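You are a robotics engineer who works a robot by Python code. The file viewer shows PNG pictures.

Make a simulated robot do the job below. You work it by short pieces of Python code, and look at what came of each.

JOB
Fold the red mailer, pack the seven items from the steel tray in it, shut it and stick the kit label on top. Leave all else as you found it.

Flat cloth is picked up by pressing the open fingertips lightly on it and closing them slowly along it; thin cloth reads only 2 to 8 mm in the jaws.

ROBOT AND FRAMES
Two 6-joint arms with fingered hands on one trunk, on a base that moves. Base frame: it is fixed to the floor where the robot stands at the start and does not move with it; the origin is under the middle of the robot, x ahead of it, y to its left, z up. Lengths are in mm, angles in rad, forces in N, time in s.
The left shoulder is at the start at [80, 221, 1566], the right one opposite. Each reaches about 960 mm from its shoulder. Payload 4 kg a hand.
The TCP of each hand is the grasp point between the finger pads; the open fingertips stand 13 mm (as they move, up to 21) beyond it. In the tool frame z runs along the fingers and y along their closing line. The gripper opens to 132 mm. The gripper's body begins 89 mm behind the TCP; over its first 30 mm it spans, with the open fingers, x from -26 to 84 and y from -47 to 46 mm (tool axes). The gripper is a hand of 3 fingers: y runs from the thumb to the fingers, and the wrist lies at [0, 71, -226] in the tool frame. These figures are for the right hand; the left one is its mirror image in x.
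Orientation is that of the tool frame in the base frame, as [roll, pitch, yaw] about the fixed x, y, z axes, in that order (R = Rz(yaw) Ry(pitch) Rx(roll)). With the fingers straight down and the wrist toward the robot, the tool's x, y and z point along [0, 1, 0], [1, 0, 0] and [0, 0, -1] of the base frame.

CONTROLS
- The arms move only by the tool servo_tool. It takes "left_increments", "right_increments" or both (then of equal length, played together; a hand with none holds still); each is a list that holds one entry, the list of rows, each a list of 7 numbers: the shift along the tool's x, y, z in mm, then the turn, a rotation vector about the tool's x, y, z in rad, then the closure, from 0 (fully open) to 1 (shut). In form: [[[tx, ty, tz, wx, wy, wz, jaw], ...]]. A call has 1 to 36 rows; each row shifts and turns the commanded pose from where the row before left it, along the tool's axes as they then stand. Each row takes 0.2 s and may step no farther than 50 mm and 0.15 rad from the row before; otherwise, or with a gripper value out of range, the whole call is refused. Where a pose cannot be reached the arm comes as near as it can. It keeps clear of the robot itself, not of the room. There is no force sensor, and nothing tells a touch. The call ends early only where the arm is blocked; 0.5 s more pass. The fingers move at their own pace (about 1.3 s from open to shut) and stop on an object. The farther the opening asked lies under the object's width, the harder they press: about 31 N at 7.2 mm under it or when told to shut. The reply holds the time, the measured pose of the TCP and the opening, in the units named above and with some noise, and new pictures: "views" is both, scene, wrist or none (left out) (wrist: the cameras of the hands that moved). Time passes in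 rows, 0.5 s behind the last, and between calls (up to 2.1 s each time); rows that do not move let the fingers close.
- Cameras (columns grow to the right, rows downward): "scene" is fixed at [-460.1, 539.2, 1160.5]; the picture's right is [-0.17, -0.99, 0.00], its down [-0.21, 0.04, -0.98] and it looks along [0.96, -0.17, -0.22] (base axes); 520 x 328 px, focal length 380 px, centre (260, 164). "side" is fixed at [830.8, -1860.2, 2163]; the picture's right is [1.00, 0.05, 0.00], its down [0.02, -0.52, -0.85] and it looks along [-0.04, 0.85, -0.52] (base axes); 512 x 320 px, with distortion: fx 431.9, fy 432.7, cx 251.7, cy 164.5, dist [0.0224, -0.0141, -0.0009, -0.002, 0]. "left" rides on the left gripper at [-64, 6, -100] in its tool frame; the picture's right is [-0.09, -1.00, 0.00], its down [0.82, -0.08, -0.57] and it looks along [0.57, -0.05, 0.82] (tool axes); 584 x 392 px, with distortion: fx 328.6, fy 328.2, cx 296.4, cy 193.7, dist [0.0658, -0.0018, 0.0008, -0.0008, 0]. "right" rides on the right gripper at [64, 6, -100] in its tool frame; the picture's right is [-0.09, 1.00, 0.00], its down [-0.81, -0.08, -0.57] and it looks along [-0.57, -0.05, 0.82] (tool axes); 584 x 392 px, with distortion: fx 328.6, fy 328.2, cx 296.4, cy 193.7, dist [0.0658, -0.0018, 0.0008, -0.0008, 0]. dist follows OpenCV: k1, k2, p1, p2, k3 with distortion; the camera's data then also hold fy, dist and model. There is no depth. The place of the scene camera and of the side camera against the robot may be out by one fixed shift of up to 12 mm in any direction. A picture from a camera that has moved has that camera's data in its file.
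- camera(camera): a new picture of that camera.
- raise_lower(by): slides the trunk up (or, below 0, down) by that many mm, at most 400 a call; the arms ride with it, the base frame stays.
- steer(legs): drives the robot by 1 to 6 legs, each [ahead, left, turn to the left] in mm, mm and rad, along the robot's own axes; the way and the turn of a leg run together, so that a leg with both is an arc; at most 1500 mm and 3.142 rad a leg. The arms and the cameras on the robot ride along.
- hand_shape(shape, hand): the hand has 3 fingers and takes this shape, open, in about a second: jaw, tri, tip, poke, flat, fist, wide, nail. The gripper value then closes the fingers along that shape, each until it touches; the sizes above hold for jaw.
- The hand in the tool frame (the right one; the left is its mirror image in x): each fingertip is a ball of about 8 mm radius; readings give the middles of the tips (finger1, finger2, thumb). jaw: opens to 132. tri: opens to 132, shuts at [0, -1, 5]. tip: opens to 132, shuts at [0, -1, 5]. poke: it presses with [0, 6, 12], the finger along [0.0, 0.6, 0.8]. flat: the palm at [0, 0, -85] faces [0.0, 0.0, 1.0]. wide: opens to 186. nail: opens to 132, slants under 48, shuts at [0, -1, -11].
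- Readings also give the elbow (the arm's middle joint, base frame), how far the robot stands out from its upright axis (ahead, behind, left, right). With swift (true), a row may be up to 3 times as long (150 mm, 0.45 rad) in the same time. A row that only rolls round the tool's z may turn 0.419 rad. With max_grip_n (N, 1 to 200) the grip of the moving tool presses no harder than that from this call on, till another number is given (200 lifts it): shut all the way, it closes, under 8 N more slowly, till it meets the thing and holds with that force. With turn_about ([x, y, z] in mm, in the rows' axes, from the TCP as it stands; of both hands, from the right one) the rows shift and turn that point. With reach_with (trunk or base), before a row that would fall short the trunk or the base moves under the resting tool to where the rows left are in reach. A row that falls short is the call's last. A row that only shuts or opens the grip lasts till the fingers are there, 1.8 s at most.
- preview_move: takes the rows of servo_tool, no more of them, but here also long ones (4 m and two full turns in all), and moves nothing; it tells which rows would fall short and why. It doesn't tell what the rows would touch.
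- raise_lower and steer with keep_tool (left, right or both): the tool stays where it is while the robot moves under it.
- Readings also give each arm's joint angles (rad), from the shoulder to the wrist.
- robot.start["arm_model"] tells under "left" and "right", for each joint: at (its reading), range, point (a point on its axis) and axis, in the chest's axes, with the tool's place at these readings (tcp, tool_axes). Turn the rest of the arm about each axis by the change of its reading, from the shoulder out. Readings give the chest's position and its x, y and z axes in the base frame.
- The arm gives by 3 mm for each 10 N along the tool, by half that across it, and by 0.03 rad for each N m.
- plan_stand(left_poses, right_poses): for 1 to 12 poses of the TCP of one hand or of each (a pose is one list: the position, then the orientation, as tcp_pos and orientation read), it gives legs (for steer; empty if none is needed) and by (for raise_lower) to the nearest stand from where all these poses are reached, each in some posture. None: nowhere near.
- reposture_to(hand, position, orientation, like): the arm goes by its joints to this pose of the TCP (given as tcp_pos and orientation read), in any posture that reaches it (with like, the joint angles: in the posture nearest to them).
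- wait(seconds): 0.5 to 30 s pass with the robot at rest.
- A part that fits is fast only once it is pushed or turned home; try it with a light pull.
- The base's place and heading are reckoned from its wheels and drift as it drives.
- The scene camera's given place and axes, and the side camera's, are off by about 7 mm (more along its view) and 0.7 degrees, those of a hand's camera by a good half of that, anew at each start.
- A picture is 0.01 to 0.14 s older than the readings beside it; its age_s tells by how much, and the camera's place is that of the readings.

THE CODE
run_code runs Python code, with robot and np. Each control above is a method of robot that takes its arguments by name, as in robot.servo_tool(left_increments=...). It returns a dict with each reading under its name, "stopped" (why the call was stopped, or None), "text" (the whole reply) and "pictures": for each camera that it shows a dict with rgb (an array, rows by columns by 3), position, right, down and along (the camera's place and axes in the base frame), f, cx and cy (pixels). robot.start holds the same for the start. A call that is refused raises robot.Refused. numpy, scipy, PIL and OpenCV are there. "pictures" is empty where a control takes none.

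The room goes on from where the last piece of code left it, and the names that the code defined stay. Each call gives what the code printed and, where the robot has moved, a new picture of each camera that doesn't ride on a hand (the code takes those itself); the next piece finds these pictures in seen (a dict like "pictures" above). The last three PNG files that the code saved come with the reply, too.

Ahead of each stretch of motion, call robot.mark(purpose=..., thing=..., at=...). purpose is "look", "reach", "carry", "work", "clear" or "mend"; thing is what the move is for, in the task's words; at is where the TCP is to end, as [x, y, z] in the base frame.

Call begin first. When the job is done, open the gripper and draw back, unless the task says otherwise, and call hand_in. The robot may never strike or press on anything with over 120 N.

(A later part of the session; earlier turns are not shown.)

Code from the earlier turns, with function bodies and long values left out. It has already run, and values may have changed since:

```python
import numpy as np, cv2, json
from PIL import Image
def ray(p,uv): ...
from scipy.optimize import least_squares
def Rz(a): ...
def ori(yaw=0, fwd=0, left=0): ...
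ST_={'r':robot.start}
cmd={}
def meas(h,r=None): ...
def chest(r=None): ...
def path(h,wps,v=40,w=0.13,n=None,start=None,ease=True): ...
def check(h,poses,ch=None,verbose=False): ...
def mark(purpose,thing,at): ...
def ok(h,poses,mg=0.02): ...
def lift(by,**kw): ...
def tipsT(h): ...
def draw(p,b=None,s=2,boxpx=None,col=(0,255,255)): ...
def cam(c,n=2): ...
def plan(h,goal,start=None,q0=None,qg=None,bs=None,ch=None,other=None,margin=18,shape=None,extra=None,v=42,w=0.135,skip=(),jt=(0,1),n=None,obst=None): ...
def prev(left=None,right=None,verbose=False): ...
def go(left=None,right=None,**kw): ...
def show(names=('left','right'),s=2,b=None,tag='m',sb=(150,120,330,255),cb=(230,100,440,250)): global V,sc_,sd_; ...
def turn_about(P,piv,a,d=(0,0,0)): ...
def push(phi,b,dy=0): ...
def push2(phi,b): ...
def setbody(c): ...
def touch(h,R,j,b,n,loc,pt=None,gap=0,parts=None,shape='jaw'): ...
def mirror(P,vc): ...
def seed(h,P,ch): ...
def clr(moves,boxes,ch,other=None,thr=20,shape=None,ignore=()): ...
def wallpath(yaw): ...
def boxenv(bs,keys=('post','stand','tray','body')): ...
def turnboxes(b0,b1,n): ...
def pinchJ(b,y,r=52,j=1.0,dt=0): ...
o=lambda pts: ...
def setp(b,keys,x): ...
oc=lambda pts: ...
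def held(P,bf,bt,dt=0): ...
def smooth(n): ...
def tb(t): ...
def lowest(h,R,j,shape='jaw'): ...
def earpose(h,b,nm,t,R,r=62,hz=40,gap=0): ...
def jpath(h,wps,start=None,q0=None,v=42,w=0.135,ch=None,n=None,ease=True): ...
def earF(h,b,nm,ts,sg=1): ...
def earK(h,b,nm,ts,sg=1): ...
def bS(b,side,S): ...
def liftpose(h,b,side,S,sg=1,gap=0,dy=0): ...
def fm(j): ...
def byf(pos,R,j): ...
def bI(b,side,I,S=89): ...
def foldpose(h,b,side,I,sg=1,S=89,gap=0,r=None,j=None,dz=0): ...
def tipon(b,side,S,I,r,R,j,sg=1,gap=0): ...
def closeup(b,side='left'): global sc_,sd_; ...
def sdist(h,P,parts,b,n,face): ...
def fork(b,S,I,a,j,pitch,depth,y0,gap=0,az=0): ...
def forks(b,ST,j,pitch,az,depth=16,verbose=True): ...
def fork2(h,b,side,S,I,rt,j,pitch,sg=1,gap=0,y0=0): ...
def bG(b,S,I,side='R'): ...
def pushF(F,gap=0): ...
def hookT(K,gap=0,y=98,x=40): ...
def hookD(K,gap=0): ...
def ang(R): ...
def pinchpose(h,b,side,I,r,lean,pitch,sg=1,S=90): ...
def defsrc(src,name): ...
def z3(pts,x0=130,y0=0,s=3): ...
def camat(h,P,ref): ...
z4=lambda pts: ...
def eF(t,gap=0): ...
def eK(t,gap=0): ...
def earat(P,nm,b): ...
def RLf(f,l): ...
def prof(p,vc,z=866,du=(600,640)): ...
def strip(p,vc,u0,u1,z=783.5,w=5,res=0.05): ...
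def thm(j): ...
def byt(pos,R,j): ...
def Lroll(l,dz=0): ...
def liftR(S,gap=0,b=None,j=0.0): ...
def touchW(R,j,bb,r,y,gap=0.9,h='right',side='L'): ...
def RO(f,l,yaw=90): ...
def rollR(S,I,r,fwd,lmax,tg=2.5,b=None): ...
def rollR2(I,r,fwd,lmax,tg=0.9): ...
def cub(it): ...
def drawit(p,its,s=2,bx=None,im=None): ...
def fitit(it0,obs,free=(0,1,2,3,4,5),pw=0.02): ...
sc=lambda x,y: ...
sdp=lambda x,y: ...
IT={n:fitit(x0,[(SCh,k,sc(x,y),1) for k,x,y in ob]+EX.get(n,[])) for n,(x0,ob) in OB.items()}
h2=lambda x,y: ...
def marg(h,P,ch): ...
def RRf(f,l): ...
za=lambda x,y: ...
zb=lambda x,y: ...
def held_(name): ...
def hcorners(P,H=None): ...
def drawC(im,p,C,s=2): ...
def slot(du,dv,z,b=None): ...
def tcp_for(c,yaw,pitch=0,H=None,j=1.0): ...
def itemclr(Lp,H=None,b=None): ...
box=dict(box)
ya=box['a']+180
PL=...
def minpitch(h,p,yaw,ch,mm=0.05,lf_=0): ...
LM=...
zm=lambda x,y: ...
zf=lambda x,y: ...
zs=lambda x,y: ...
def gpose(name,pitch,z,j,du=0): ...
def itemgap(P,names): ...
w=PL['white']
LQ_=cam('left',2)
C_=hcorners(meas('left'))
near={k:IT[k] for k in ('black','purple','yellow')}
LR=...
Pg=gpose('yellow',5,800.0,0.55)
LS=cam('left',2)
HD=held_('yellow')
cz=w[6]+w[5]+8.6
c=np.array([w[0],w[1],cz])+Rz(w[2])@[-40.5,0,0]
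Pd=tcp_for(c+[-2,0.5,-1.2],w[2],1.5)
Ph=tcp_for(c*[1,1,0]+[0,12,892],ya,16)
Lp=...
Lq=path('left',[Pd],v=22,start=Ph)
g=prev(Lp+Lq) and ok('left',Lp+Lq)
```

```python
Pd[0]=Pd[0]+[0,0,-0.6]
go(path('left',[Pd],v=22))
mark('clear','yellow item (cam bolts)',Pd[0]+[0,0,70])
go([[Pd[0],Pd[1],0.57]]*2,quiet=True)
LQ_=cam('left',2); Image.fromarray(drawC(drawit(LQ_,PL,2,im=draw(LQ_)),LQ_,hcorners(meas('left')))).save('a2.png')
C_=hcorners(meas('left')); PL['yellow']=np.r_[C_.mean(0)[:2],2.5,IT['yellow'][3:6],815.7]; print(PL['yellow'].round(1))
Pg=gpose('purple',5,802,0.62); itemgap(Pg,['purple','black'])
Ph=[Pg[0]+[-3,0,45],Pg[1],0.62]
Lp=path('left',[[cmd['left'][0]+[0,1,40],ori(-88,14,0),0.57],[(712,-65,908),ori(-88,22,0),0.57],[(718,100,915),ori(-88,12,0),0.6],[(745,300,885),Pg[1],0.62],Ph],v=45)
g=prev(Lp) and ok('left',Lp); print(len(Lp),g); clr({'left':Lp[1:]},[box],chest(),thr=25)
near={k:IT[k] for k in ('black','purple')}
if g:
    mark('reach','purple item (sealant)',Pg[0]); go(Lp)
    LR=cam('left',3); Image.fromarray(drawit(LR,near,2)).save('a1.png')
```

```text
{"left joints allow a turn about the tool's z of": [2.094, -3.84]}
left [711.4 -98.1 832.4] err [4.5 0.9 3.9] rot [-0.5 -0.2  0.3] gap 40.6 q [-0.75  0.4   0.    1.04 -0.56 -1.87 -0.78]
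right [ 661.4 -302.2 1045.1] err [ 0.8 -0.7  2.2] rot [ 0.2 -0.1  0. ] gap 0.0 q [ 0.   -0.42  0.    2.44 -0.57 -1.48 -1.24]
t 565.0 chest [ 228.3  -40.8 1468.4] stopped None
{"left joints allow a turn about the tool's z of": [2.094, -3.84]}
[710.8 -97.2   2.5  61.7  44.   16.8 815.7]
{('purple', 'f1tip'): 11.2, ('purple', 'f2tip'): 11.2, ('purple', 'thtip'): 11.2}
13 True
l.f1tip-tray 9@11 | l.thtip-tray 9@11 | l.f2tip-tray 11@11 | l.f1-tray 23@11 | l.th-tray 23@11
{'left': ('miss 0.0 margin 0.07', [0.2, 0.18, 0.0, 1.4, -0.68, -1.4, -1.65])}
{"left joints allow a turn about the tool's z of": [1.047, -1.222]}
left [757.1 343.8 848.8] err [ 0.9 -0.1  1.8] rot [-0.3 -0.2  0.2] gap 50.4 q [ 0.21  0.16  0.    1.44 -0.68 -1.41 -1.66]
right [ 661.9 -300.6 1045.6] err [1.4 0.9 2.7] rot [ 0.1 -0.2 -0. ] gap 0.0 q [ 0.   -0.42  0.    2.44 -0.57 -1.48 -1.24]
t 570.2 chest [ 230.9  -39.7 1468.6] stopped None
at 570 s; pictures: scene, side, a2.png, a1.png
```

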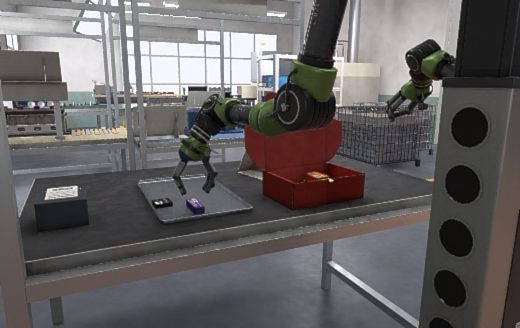

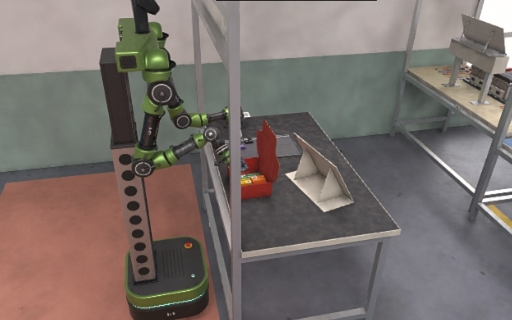

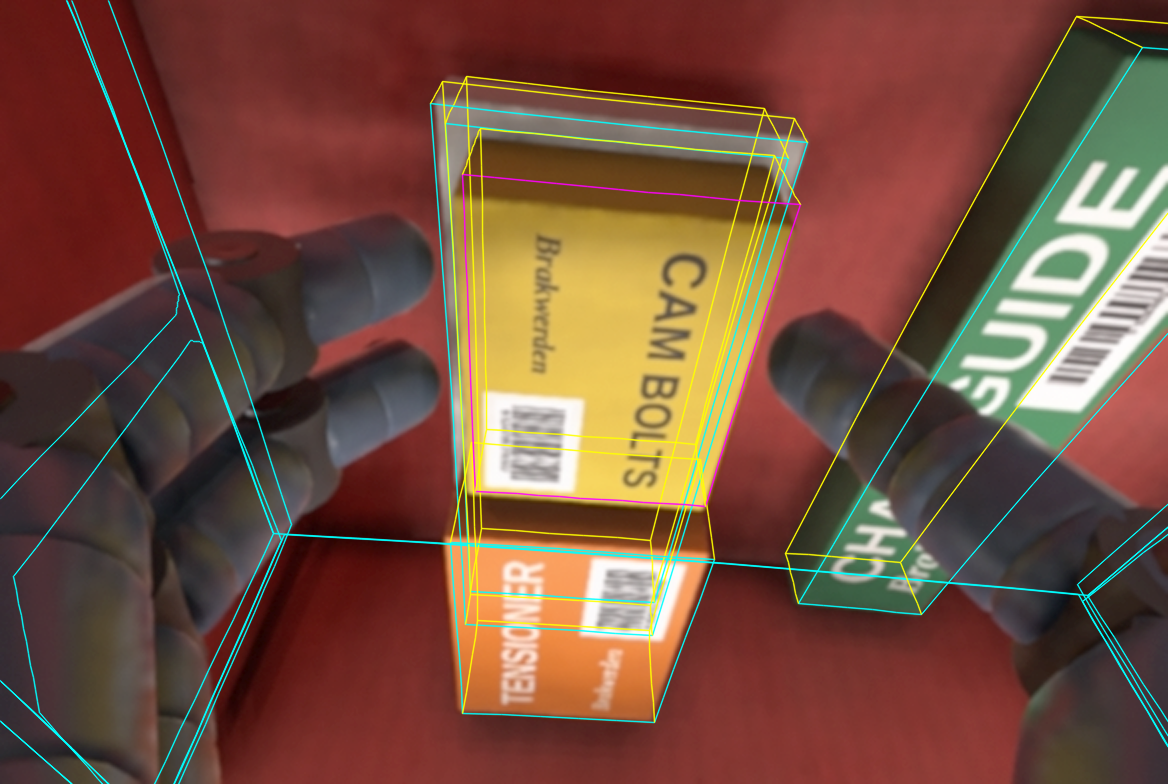

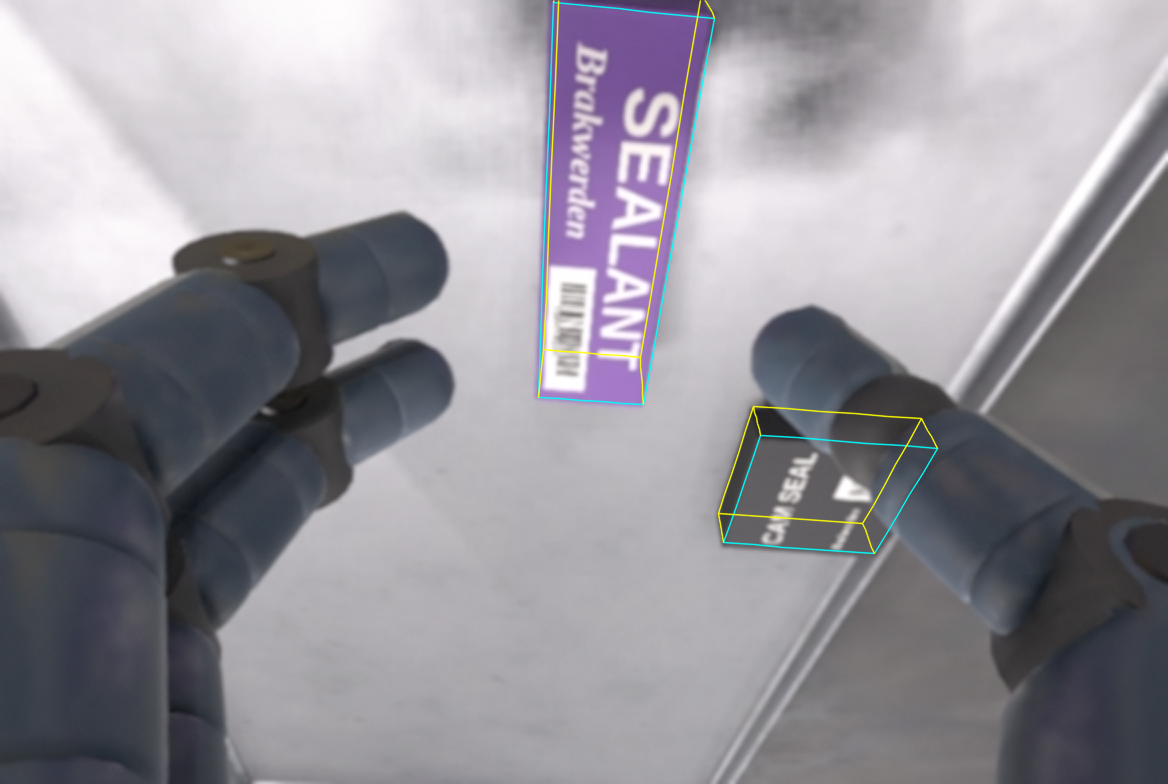

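```python
Pg=gpose('purple',5,801,0.68)
go(path('left',[Pg],v=22)+[Pg]+[[Pg[0],Pg[1],1.0]]*4,max_grip_n=20); print(tipsT('left').round(1))
LS=cam('left',2); Image.fromarray(drawit(LS,near,2)).save('a1.png')
HD=held_('purple'); print(HD['c'].round(1))
gap=ST_['r']['left_finger_gap']; assert 21<gap<29
w=PL['green']; cz=w[6]+w[5]+10.2; c=np.array([w[0],w[1],cz])+Rz(w[2])@[33,0,0]
Pd=tcp_for(c+[-2,0,-1.5],w[2],0.5); Ph=tcp_for(c*[1,1,0]+[-18,8,892],ya,4)
print(Pd[0].round(1),ang(Pd[1]),Ph[0].round(1))
Lp=path('left',[[cmd['left'][0]+[-2,-3,40],cmd['left'][1]],[(735,245,895),ori(-88,8,0)],[(732,110,915),ori(-88,10,0)],Ph],v=45); Lq=path('left',[Pd],v=22,start=Ph)
itemclr(Lp); itemclr(Lq); clr({'left':[[p,R,0.8] for p,R,j in Lp[3:]+Lq]+[[Pd[0],Pd[1],0.7]]},[box],chest(),thr=20)
g=prev(Lp+Lq) and ok('left',Lp+Lq); print(g)
if g:
    mark('carry','purple item (sealant) into the mailer',Pd[0])
    go(Lp); LP_=cam('left',2); Image.fromarray(drawC(drawit(LP_,PL,2,im=draw(LP_)),LP_,hcorners(meas('left')))).save('a2.png')
```

```text
{"left joints allow a turn about the tool's z of": [1.047, -4.887]}
left [759.8 344.4 802.1] err [0.7 0.5 1.1] rot [-0.3 -0.2  0.2] gap 24.1 q [ 0.21  0.19  0.    1.26 -0.7  -1.3  -1.57]
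right [ 662.  -300.5 1045.6] err [1.4 1.  2.7] rot [ 0.1 -0.2 -0. ] gap 0.0 q [ 0.   -0.42  0.    2.44 -0.57 -1.48 -1.24]
t 573.2 chest [ 231.   -39.7 1468.6] stopped None
[[748.9 324.4 795.7]
 [772.9 325.5 798. ]
 [759.  364.  799.5]]
[-1.4  0.4  7.7]
[772.6  -1.2 818.4] [-87.9   5.7  -0.1] [756.1   6.8 899.8]
item: {'K': (39, 9), 'FR': (28, 7), 'KR': (35, 7), 'L': (34, 9), 'SR': (27, 7), 'sR': (27, 7), 'IR': (27, 7)}
item: {'base': (18, 4), 'K': (16, 4), 'L': (27, 2)}
l.th-sR 13@12 | l.th-IR 13@12 | l.th-KR 16@12
{'left': ('miss 0.0 margin 0.09', [-0.52, 0.41, 0.0, 0.98, -0.63, -1.7, -0.97])}
True
{"left joints allow a turn about the tool's z of": [1.92, -0.175]}
left [757.5   7.8 902.1] err [1.4 1.  2.3] rot [-0.   0.1  0.3] gap 23.8 q [-0.54  0.27  0.    1.44 -0.7  -1.92 -1.12]
right [ 661.4 -302.6 1044.1] err [ 0.8 -1.2  1.2] rot [ 0.1 -0.2 -0. ] gap 0.0 q [ 0.   -0.42  0.    2.44 -0.57 -1.48 -1.24]
t 576.5 chest [ 230.6  -39.5 1468. ] stopped None
at 576 s; pictures: scene, side, a1.png, a2.png
```

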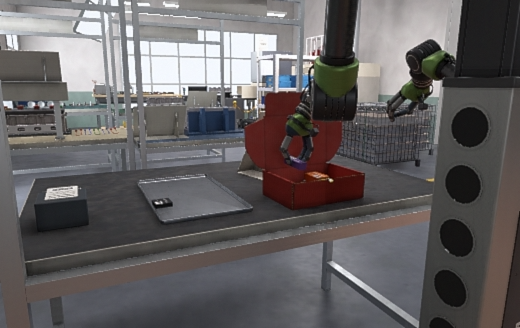

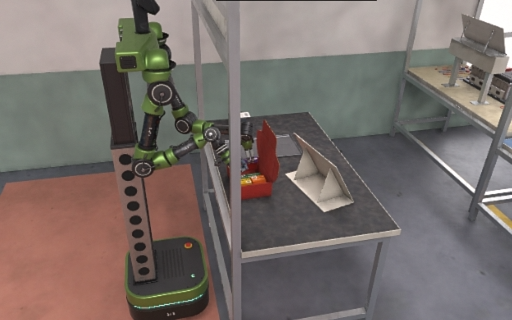

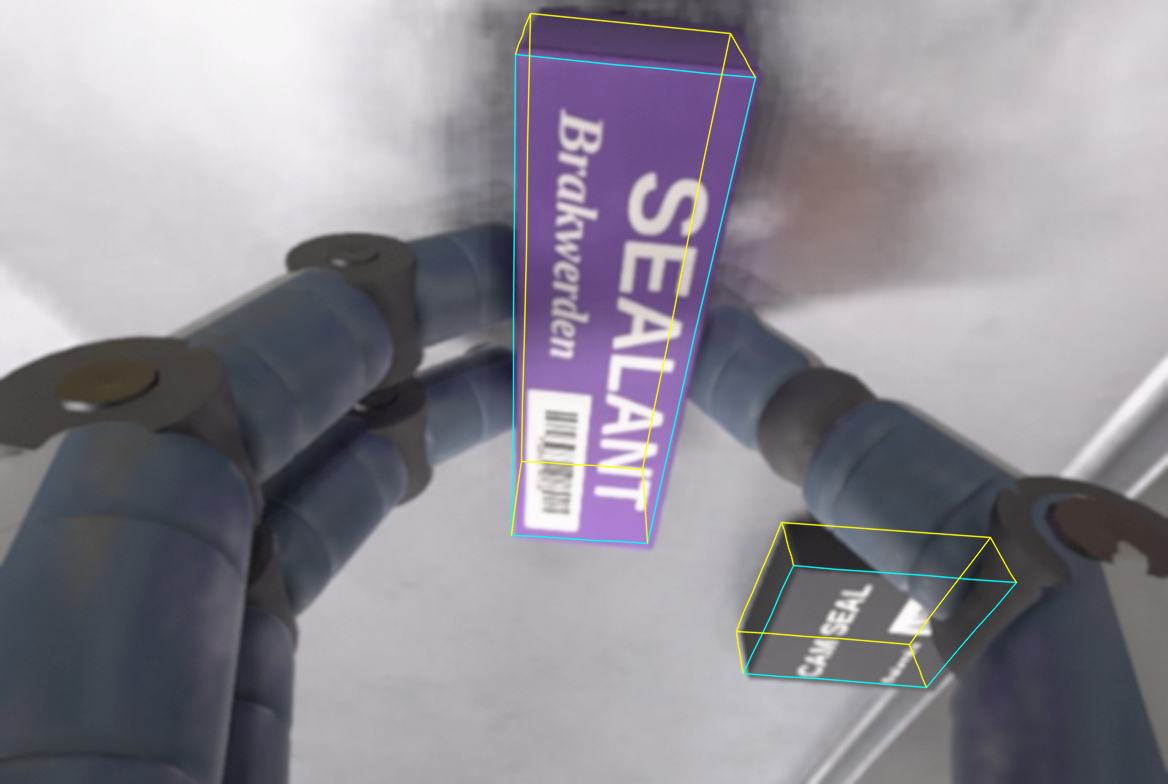

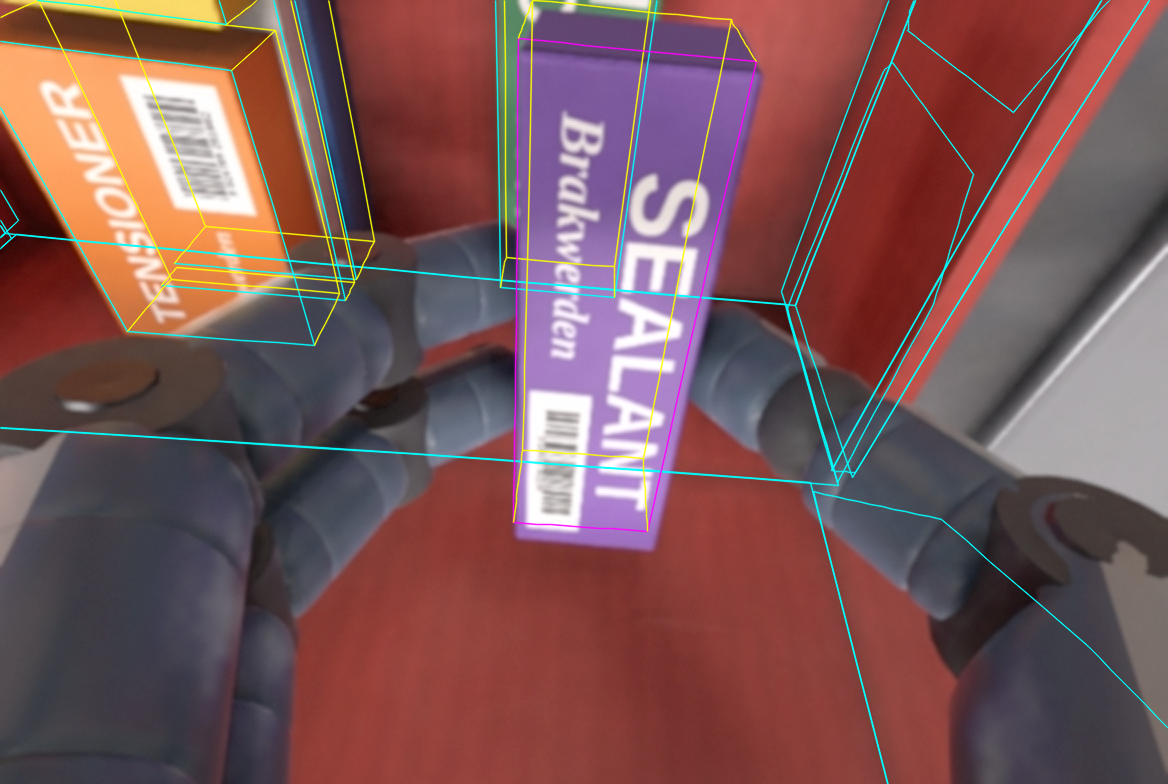

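```python
for k in PL: IT['p_'+k]=PL[k]
itemgap([Pd[0],Pd[1],0.7],['p_orange','p_yellow','p_green','p_white'])
def line_vz(obs,x0=(460,790,0)):
    def f(x):
        A=np.array([840,x[0],x[1]]); B=A+Rz(x[2])@[100,0,0]; r=[]
        for p,px in obs:
            nn=np.cross(A-p['position'],B-p['position']); r.append(nn@ray(p,px)/np.linalg.norm(nn)*p['f'])
        return r
    so=least_squares(f,x0); print(so.x.round(1),np.round(so.fun,1)); return so.x
line_vz([(LM,zm(0,640)),(LM,zm(390,653)),(LM,zm(1000,684)),(LR,h2(1168,157)),(LR,h2(987,410)),(LR,h2(725,782)),(LS,h2(1168,490)),(LS,h2(828,782))])
line_vz([(LM,zm(0,590)),(LM,zm(390,605)),(LM,zm(620,617)),(LR,h2(1168,88)),(LR,h2(957,385)),(LS,h2(1168,378)),(LS,h2(1075,470))])
print(cub(IT['black']).round(1))
for y_ in (-88,-120,-150,-160,-30,-10,0):
    print(y_,[ (z,minpitch('left',(842.6,423.8,z),y_,chest())) for z in (798,840,880,900)])
```

```text
{('p_orange', 'f1'): 8.1, ('p_orange', 'f2'): 8.9, ('p_green', 'f1tip'): 4.9, ('p_green', 'f2tip'): 6.8, ('p_green', 'thtip'): 6.1}
[449.9 799.1  -1.2] [ 0.7  1.9  2.9  1.3 -1.3 -1.2 -4.8  3.2]
[449.3 786.4  -1.5] [-0.5  0.6  1.  -0.2  0.2 -0.8  0.2]
[[815.9 448.5 796.2]
 [817.9 397.  796.2]
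 [869.2 399.  796.2]
 [867.2 450.5 796.2]
 [815.9 448.5 783.6]
 [817.9 397.  783.6]
 [869.2 399.  783.6]
 [867.2 450.5 783.6]]
-88 [(798, 0), (840, -6), (880, -6), (900, -6)]
-120 [(798, -6), (840, -6), (880, -6), (900, -6)]
-150 [(798, -6), (840, 28), (880, 32), (900, 34)]
-160 [(798, 6), (840, 10), (880, 12), (900, 14)]
-30 [(798, 16), (840, 10), (880, 4), (900, 0)]
-10 [(798, 20), (840, 12), (880, 6), (900, 4)]
0 [(798, 22), (840, 14), (880, 8), (900, 6)]
at 576 s; pictures: none, as the robot has not moved
```

```python
c0,Rc0=chest()
for dz in (100,130,160,190,210):
    print(dz,[(y_,pt,'%.0f/%.2f el %.2f'%(lambda r:(r[0],r[1],r[2][3]))(marg('left',[np.array([842.6,421,798.+dz]),ori(y_,pt,0)],chest()))) for y_,pt in ((2,0),(2,2),(-3,1))])
```

```text
100 [(2, 0, '18/0.00 el 0.58'), (2, 2, '15/0.06 el 0.09'), (-3, 1, '13/0.03 el 0.55')]
130 [(2, 0, '6/0.06 el 0.09'), (2, 2, '0/0.07 el 0.36'), (-3, 1, '0/0.12 el 0.27')]
160 [(2, 0, '19/0.00 el 0.49'), (2, 2, '29/0.00 el 0.62'), (-3, 1, '23/0.00 el 0.59')]
190 [(2, 0, '61/0.00 el 0.67'), (2, 2, '65/0.00 el 0.76'), (-3, 1, '59/0.00 el 0.74')]
210 [(2, 0, '84/0.00 el 0.76'), (2, 2, '86/0.00 el 0.84'), (-3, 1, '80/0.00 el 0.82')]
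at 576 s; pictures: none, as the robot has not moved
```

```python
for dz in (100,110,120,130):
    print(dz,[(y_,pt,lf_,'%.0f/%.2f el %.2f'%(lambda r:(r[0],r[1],r[2][3]))(marg('left',[np.array([842.6,420,798.+dz]),ori(y_,pt,lf_)],chest()))) for y_,pt,lf_ in ((0,3.5,0),(0,3.5,5),(-2,3.5,4),(-2,3.5,-4))])
```

```text
100 [(0, 3.5, 0, '5/0.08 el 0.11'), (0, 3.5, 5, '0/0.18 el 0.32'), (-2, 3.5, 4, '0/0.20 el 0.30'), (-2, 3.5, -4, '10/0.00 el 0.03')]
110 [(0, 3.5, 0, '0/0.18 el 0.21'), (0, 3.5, 5, '0/0.10 el 0.46'), (-2, 3.5, 4, '0/0.11 el 0.46'), (-2, 3.5, -4, '5/0.08 el 0.11')]
120 [(0, 3.5, 0, '0/0.08 el 0.43'), (0, 3.5, 5, '0/0.04 el 0.55'), (-2, 3.5, 4, '0/0.05 el 0.54'), (-2, 3.5, -4, '0/0.18 el 0.21')]
130 [(0, 3.5, 0, '0/0.02 el 0.52'), (0, 3.5, 5, '0/0.00 el 0.62'), (-2, 3.5, 4, '0/0.01 el 0.61'), (-2, 3.5, -4, '0/0.06 el 0.42')]
at 576 s; pictures: none, as the robot has not moved
```

```python
Pd[0]=Pd[0]+[-1.5,-0.8,-0.7]
go(path('left',[Pd],v=22))
mark('clear','purple item (sealant)',Pd[0]+[0,0,80])
go([[Pd[0],Pd[1],0.7]]*2,quiet=True)
LQ_=cam('left',2); Image.fromarray(drawC(drawit(LQ_,PL,2,im=draw(LQ_)),LQ_,hcorners(meas('left')))).save('a2.png')
C_=hcorners(meas('left')); PL['purple']=np.r_[C_.mean(0)[:2],2,IT['purple'][3:6],801.9]; print(PL['purple'].round(1))
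Ph=[np.array([842.3,422.5,903.]),ori(0,3.5,4),0.45]
Lp=path('left',[[cmd['left'][0]+[-3,1,45],ori(-88,7,0),0.7],[(752,25,908),ori(-88,10,0),0.7],[(738,130,915),ori(-84,10,0),0.65],[(755,280,905),ori(-66,10,0),0.55],[(820,400,895),ori(-36,9,2),0.48],Ph],v=45)
g=prev(Lp) and ok('left',Lp); print(len(Lp),g); clr({'left':Lp[1:]},[box],chest(),thr=25)
near={k:IT[k] for k in ('black',)}
if g:
    mark('reach','black item (cam seal)',(842.3,422.5,798)); go(Lp)
    LR=cam('left',3); Image.fromarray(drawit(LR,near,2)).save('a1.png')
```

```text
{"left joints allow a turn about the tool's z of": [1.92, -4.189]}
left [771.5  -0.2 821.2] err [0.4 1.8 3.5] rot [-0.1 -0.1  0.4] gap 24.0 q [-0.52  0.39  0.    1.03 -0.63 -1.72 -0.98]
right [ 661.3 -302.7 1044.1] err [ 0.7 -1.2  1.2] rot [ 0.1 -0.2 -0. ] gap 0.0 q [ 0.   -0.42  0.    2.45 -0.57 -1.48 -1.24]
t 578.0 chest [ 230.9  -39.5 1468. ] stopped None
{"left joints allow a turn about the tool's z of": [1.92, -4.189]}
[770.9  -0.7   2.   89.7  27.8  20.5 801.9]
18 True

{'left': ('miss 0.0 margin 0.09', [0.36, 0.91, 0.0, 0.36, -0.28, -1.85, -0.33])}
{"left joints allow a turn about the tool's z of": [2.618, -3.316]}
left [843.4 423.8 904.9] err [1.1 1.3 1.9] rot [-0.3 -0.1  0.3] gap 71.4 q [ 0.36  0.86  0.    0.48 -0.28 -1.9  -0.35]
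right [ 661.4 -300.9 1044. ] err [0.8 0.6 1.1] rot [-0.  -0.2 -0.1] gap 0.0 q [ 0.   -0.42  0.    2.44 -0.57 -1.47 -1.23]
t 584.3 chest [ 230.9  -38.1 1471. ] stopped None
at 584 s; pictures: scene, side, a2.png, a1.png
```

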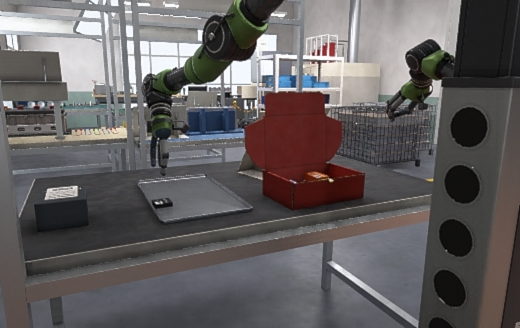

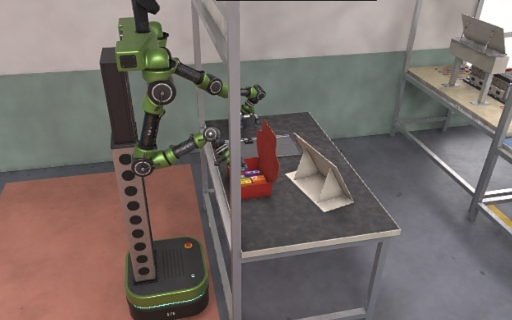

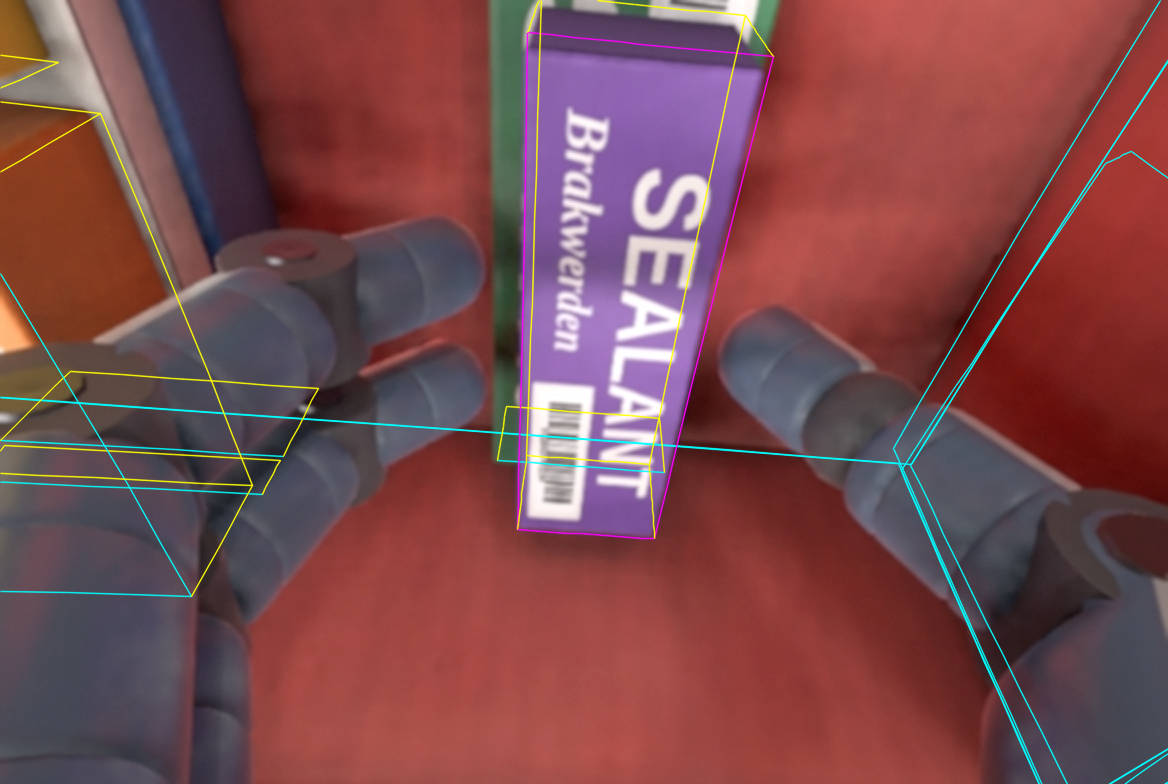

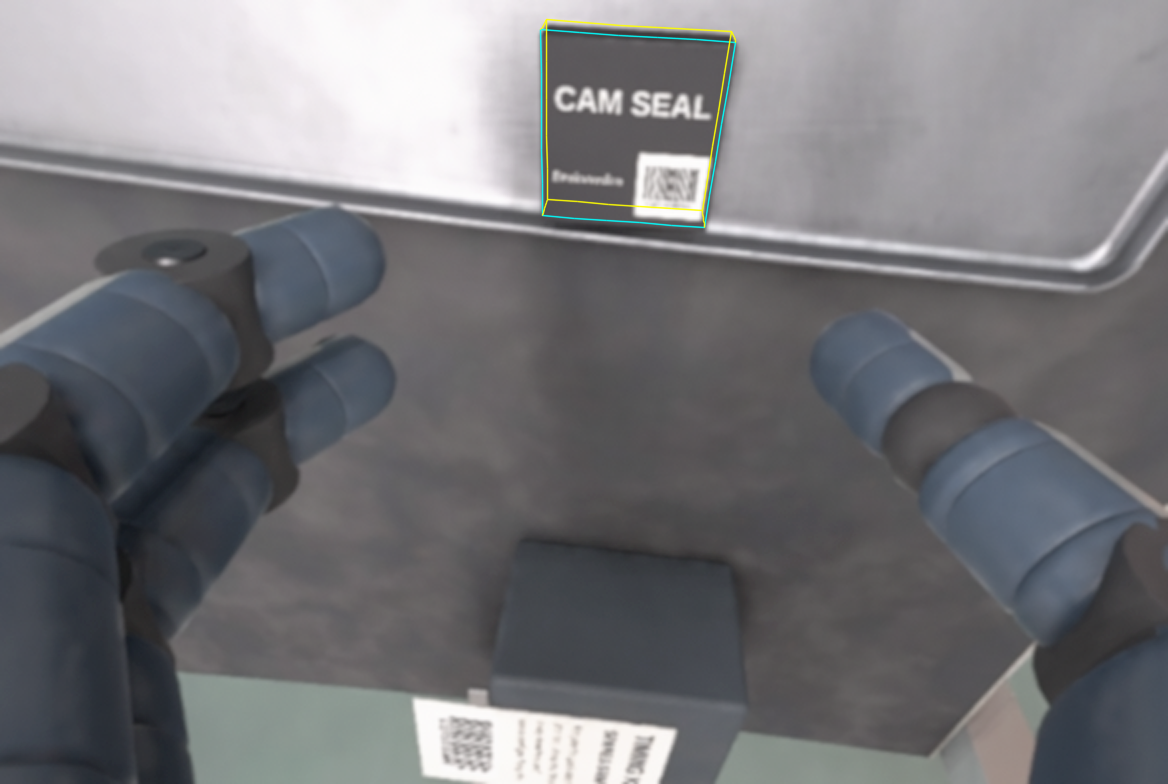

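```python
LBL1=LR
lift(-106.5)
print(tipsT('left').round(1))
LBL2=cam('left',4); Image.fromarray(drawit(LBL2,near,2)).save('a1.png')
```

```text
left [841.9 423.8 800.2] err [0. 0. 0.] rot [0. 0. 0.] gap 71.0 q [ 0.36  0.86  0.    0.47 -0.28 -1.91 -0.36]
right [ 660.4 -300.4  938.2] err [0. 0. 0.] rot [0. 0. 0.] gap 0.0 q [ 0.   -0.42  0.    2.44 -0.57 -1.47 -1.23]
t 586.3 chest [ 231.6  -38.9 1365.1] stopped None
[[885.5 412.7 797.3]
 [885.7 436.5 799.3]
 [797.6 423.9 793.7]]
at 586 s; pictures: scene, side, a1.png
```

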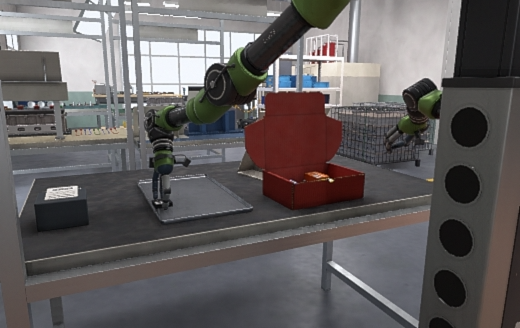

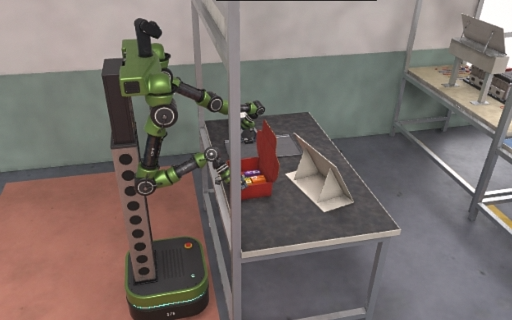

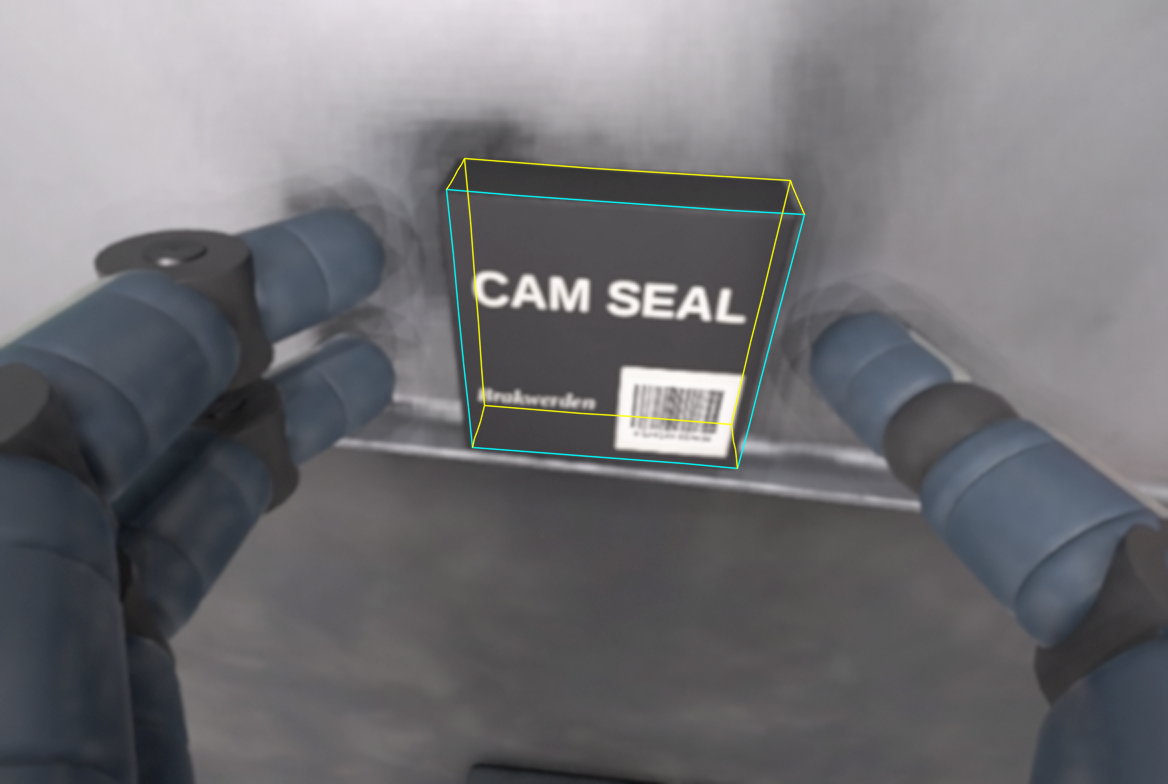

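```python
Pg=[np.array([842.3,423.3,797.2]),ori(0.5,2.2,4),0.52]
print(marg('left',Pg,chest()))
Lp=path('left',[Pg],n=2)
go(Lp+[Pg]+[[Pg[0],Pg[1],1.0]]*4,max_grip_n=14,force=True); print(tipsT('left').round(1))
LS=cam('left',2); Image.fromarray(drawit(LS,near,2)).save('a1.png')
```

```text
(3.452009760561119, 0.1018272875272433, array([ 0.35,  1.02,  0.  ,  0.14, -0.27, -1.76, -0.29]))
{"left joints allow a turn about the tool's z of": [2.618, 0.0]}
left [842.4 423.  797.9] err [ 0.1 -0.3  0.7] rot [-0.   0.4  0.1] gap 48.1 q [ 0.36  0.97  0.    0.25 -0.28 -1.82 -0.31]
right [ 660.3 -300.7  937.9] err [-0.2 -0.3 -0.3] rot [ 0.1 -0.   0. ] gap 0.0 q [ 0.   -0.42  0.    2.44 -0.57 -1.47 -1.24]
t 588.8 chest [ 230.   -38.3 1364.4] stopped None
[[871.1 411.9 793. ]
 [870.3 435.2 795.3]
 [806.9 423.  794.3]]
at 589 s; pictures: scene, side, a1.png
```

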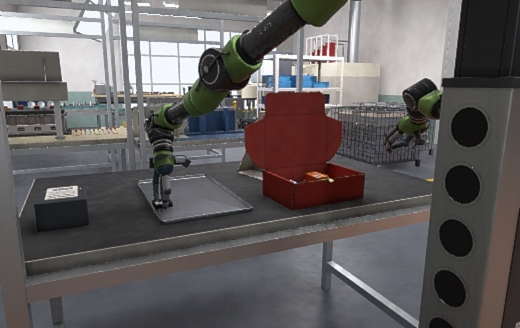

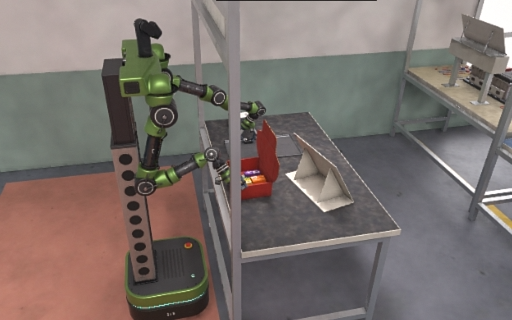

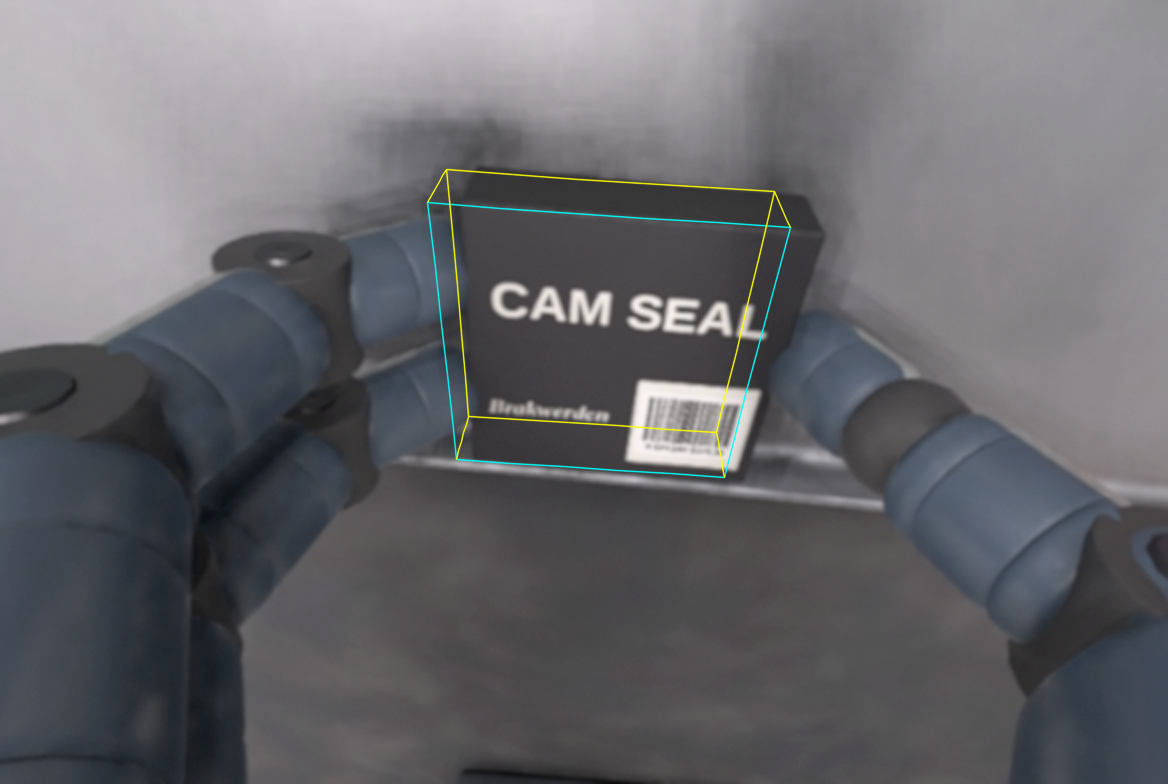

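```python
it=IT['black']; IT['blackR']=np.array([it[0]-4.2,it[1],91.5,it[4],it[3],it[5],it[6]])
HD=held_('blackR'); print(HD['c'].round(1))
mark('carry','black item (cam seal) into the mailer',(695,-4,815))
lift(105)
LBL3=cam('left',4); Image.fromarray(drawC(drawit(LBL3,{},2),LBL3,hcorners(meas('left')))).save('a2.png')
```

```text
[ 0.3 -4.3  7.9]
left [842.5 422.8 899.4] err [0. 0. 0.] rot [0. 0. 0.] gap 48.1 q [ 0.36  0.97  0.    0.23 -0.27 -1.8  -0.31]
right [ 661.6 -302.1 1041.7] err [0. 0. 0.] rot [0. 0. 0.] gap 0.0 q [ 0.   -0.43  0.    2.44 -0.57 -1.47 -1.23]
t 590.7 chest [ 231.7  -37.8 1469.7] stopped None
at 591 s; pictures: scene, side, a2.png
```

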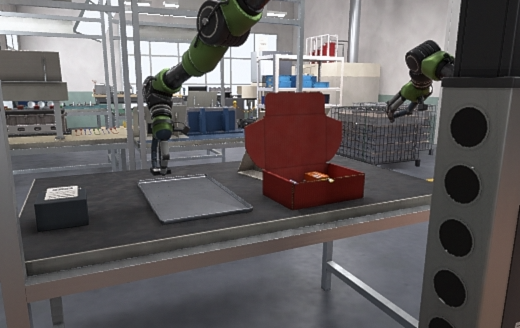

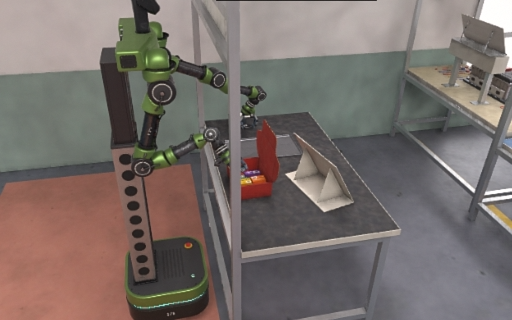

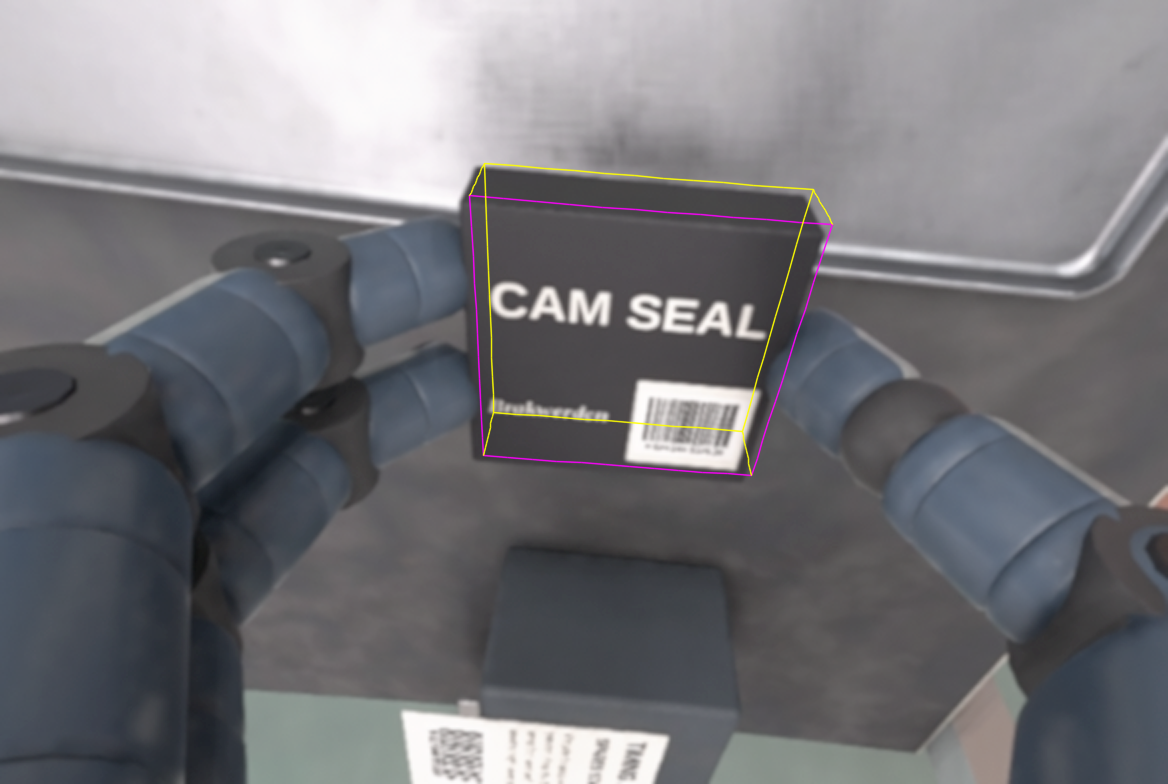

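```python
HD['c']=HD['c']+[0.5,1.0,-0.3]
w=PL['green']; cz=w[6]+w[5]+6.3; c=np.array([w[0],w[1],cz])+Rz(w[2])@[-45,0,0]
print([minpitch('left',(696,-5,z),-88,chest()) for z in (816,860,895)])
Pd=tcp_for(c+[-2,-0.5,-2.0],w[2],0.5); Ph=tcp_for(c*[1,1,0]+[2,10,892],ya,12)
print(Pd[0].round(1),ang(Pd[1]),Ph[0].round(1),ang(Ph[1]))
for k in PL: IT['p_'+k]=PL[k]
itemgap([Pd[0],Pd[1],0.53],['p_orange','p_yellow','p_green','p_white','p_purple'])
Lp=path('left',[[(815,395,893),ori(-36,9,2)],[(735,270,905),ori(-68,11,0)],[(708,120,912),ori(-86,13,0)],Ph],v=45); Lq=path('left',[Pd],v=22,start=Ph)
itemclr(Lp); itemclr(Lq); clr({'left':[[p,R,0.63] for p,R,j in Lp[3:]+Lq]+[[Pd[0],Pd[1],0.53]]},[box],chest(),thr=20)
g=prev(Lp+Lq) and ok('left',Lp+Lq); print(g)
if g:
    go(Lp); LP_=cam('left',2); Image.fromarray(drawC(drawit(LP_,PL,2,im=draw(LP_)),LP_,hcorners(meas('left')))).save('a2.png')
```

```text
[-6, 4, 14]
[692.7  -7.9 813.8] [-89.1   4.5  -1.7] [695.2   2.6 899.2] [-89.3  16.   -1.4]
{('p_yellow', 'f1tip'): 6.6, ('p_yellow', 'f1'): 3.2, ('p_yellow', 'f2tip'): 6.0, ('p_yellow', 'f2'): 2.9, ('p_green', 'thtip'): 8.8, ('p_white', 'f1tip'): 7.1, ('p_white', 'f1'): 5.1, ('p_white', 'f2tip'): 7.8, ('p_white', 'f2'): 6.1}
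item: {'F': (35, 16), 'FR': (28, 14), 'SR': (27, 14), 'sR': (27, 14), 'IR': (27, 14)}
item: {'base': (18, 4), 'F': (22, 4)}
l.th-IR 11@19 | l.th-sR 12@19 | l.th-FR 14@19 | l.thtip-base 17@18 | l.th-SR 18@19 | l.f1tip-base 19@19
{'left': ('miss 0.0 margin 0.10', [-0.61, 0.2, 0.0, 1.27, -0.59, -1.81, -0.97])}
False
at 591 s; pictures: scene, side
```

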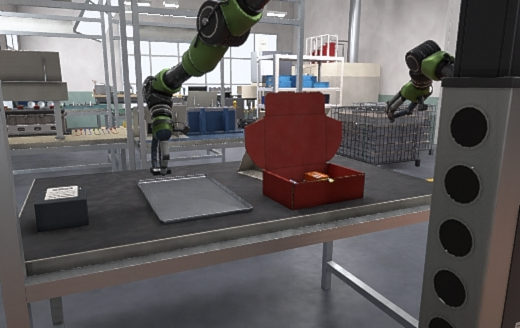

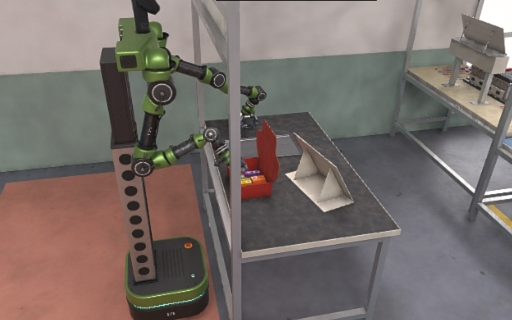

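```python
check('left',Lp)
Pd[0]=Pd[0]+[0,1.0,0]
go(Lp,force=True); LP_=cam('left',2); Image.fromarray(drawC(drawit(LP_,PL,2,im=draw(LP_)),LP_,hcorners(meas('left')))).save('a2.png')
```

```text
left 17 rows; ik miss 751.8 limit margin 0.0 max dq 3.23 post axis dist 538 q end [-0.43  0.43  0.    1.35 -0.74 -1.81  3.  ] elb [ 481.  105. 1146.] wr [ 792.  -36. 1183.]
{"left joints allow a turn about the tool's z of": [1.92, -0.175]}
left [694.5   5.  899.9] err [-0.7  2.4  0.7] rot [-0.   0.1  0.2] gap 47.7 q [-0.64  0.06  0.    1.69 -0.72 -1.92 -1.01]
right [ 661.8 -302.7 1042.3] err [ 0.1 -0.7  0.6] rot [0.2 0.  0.1] gap 0.0 q [ 0.   -0.42  0.    2.44 -0.57 -1.48 -1.24]
t 595.5 chest [ 229.6  -39.5 1468. ] stopped None
at 596 s; pictures: scene, side, a2.png
```

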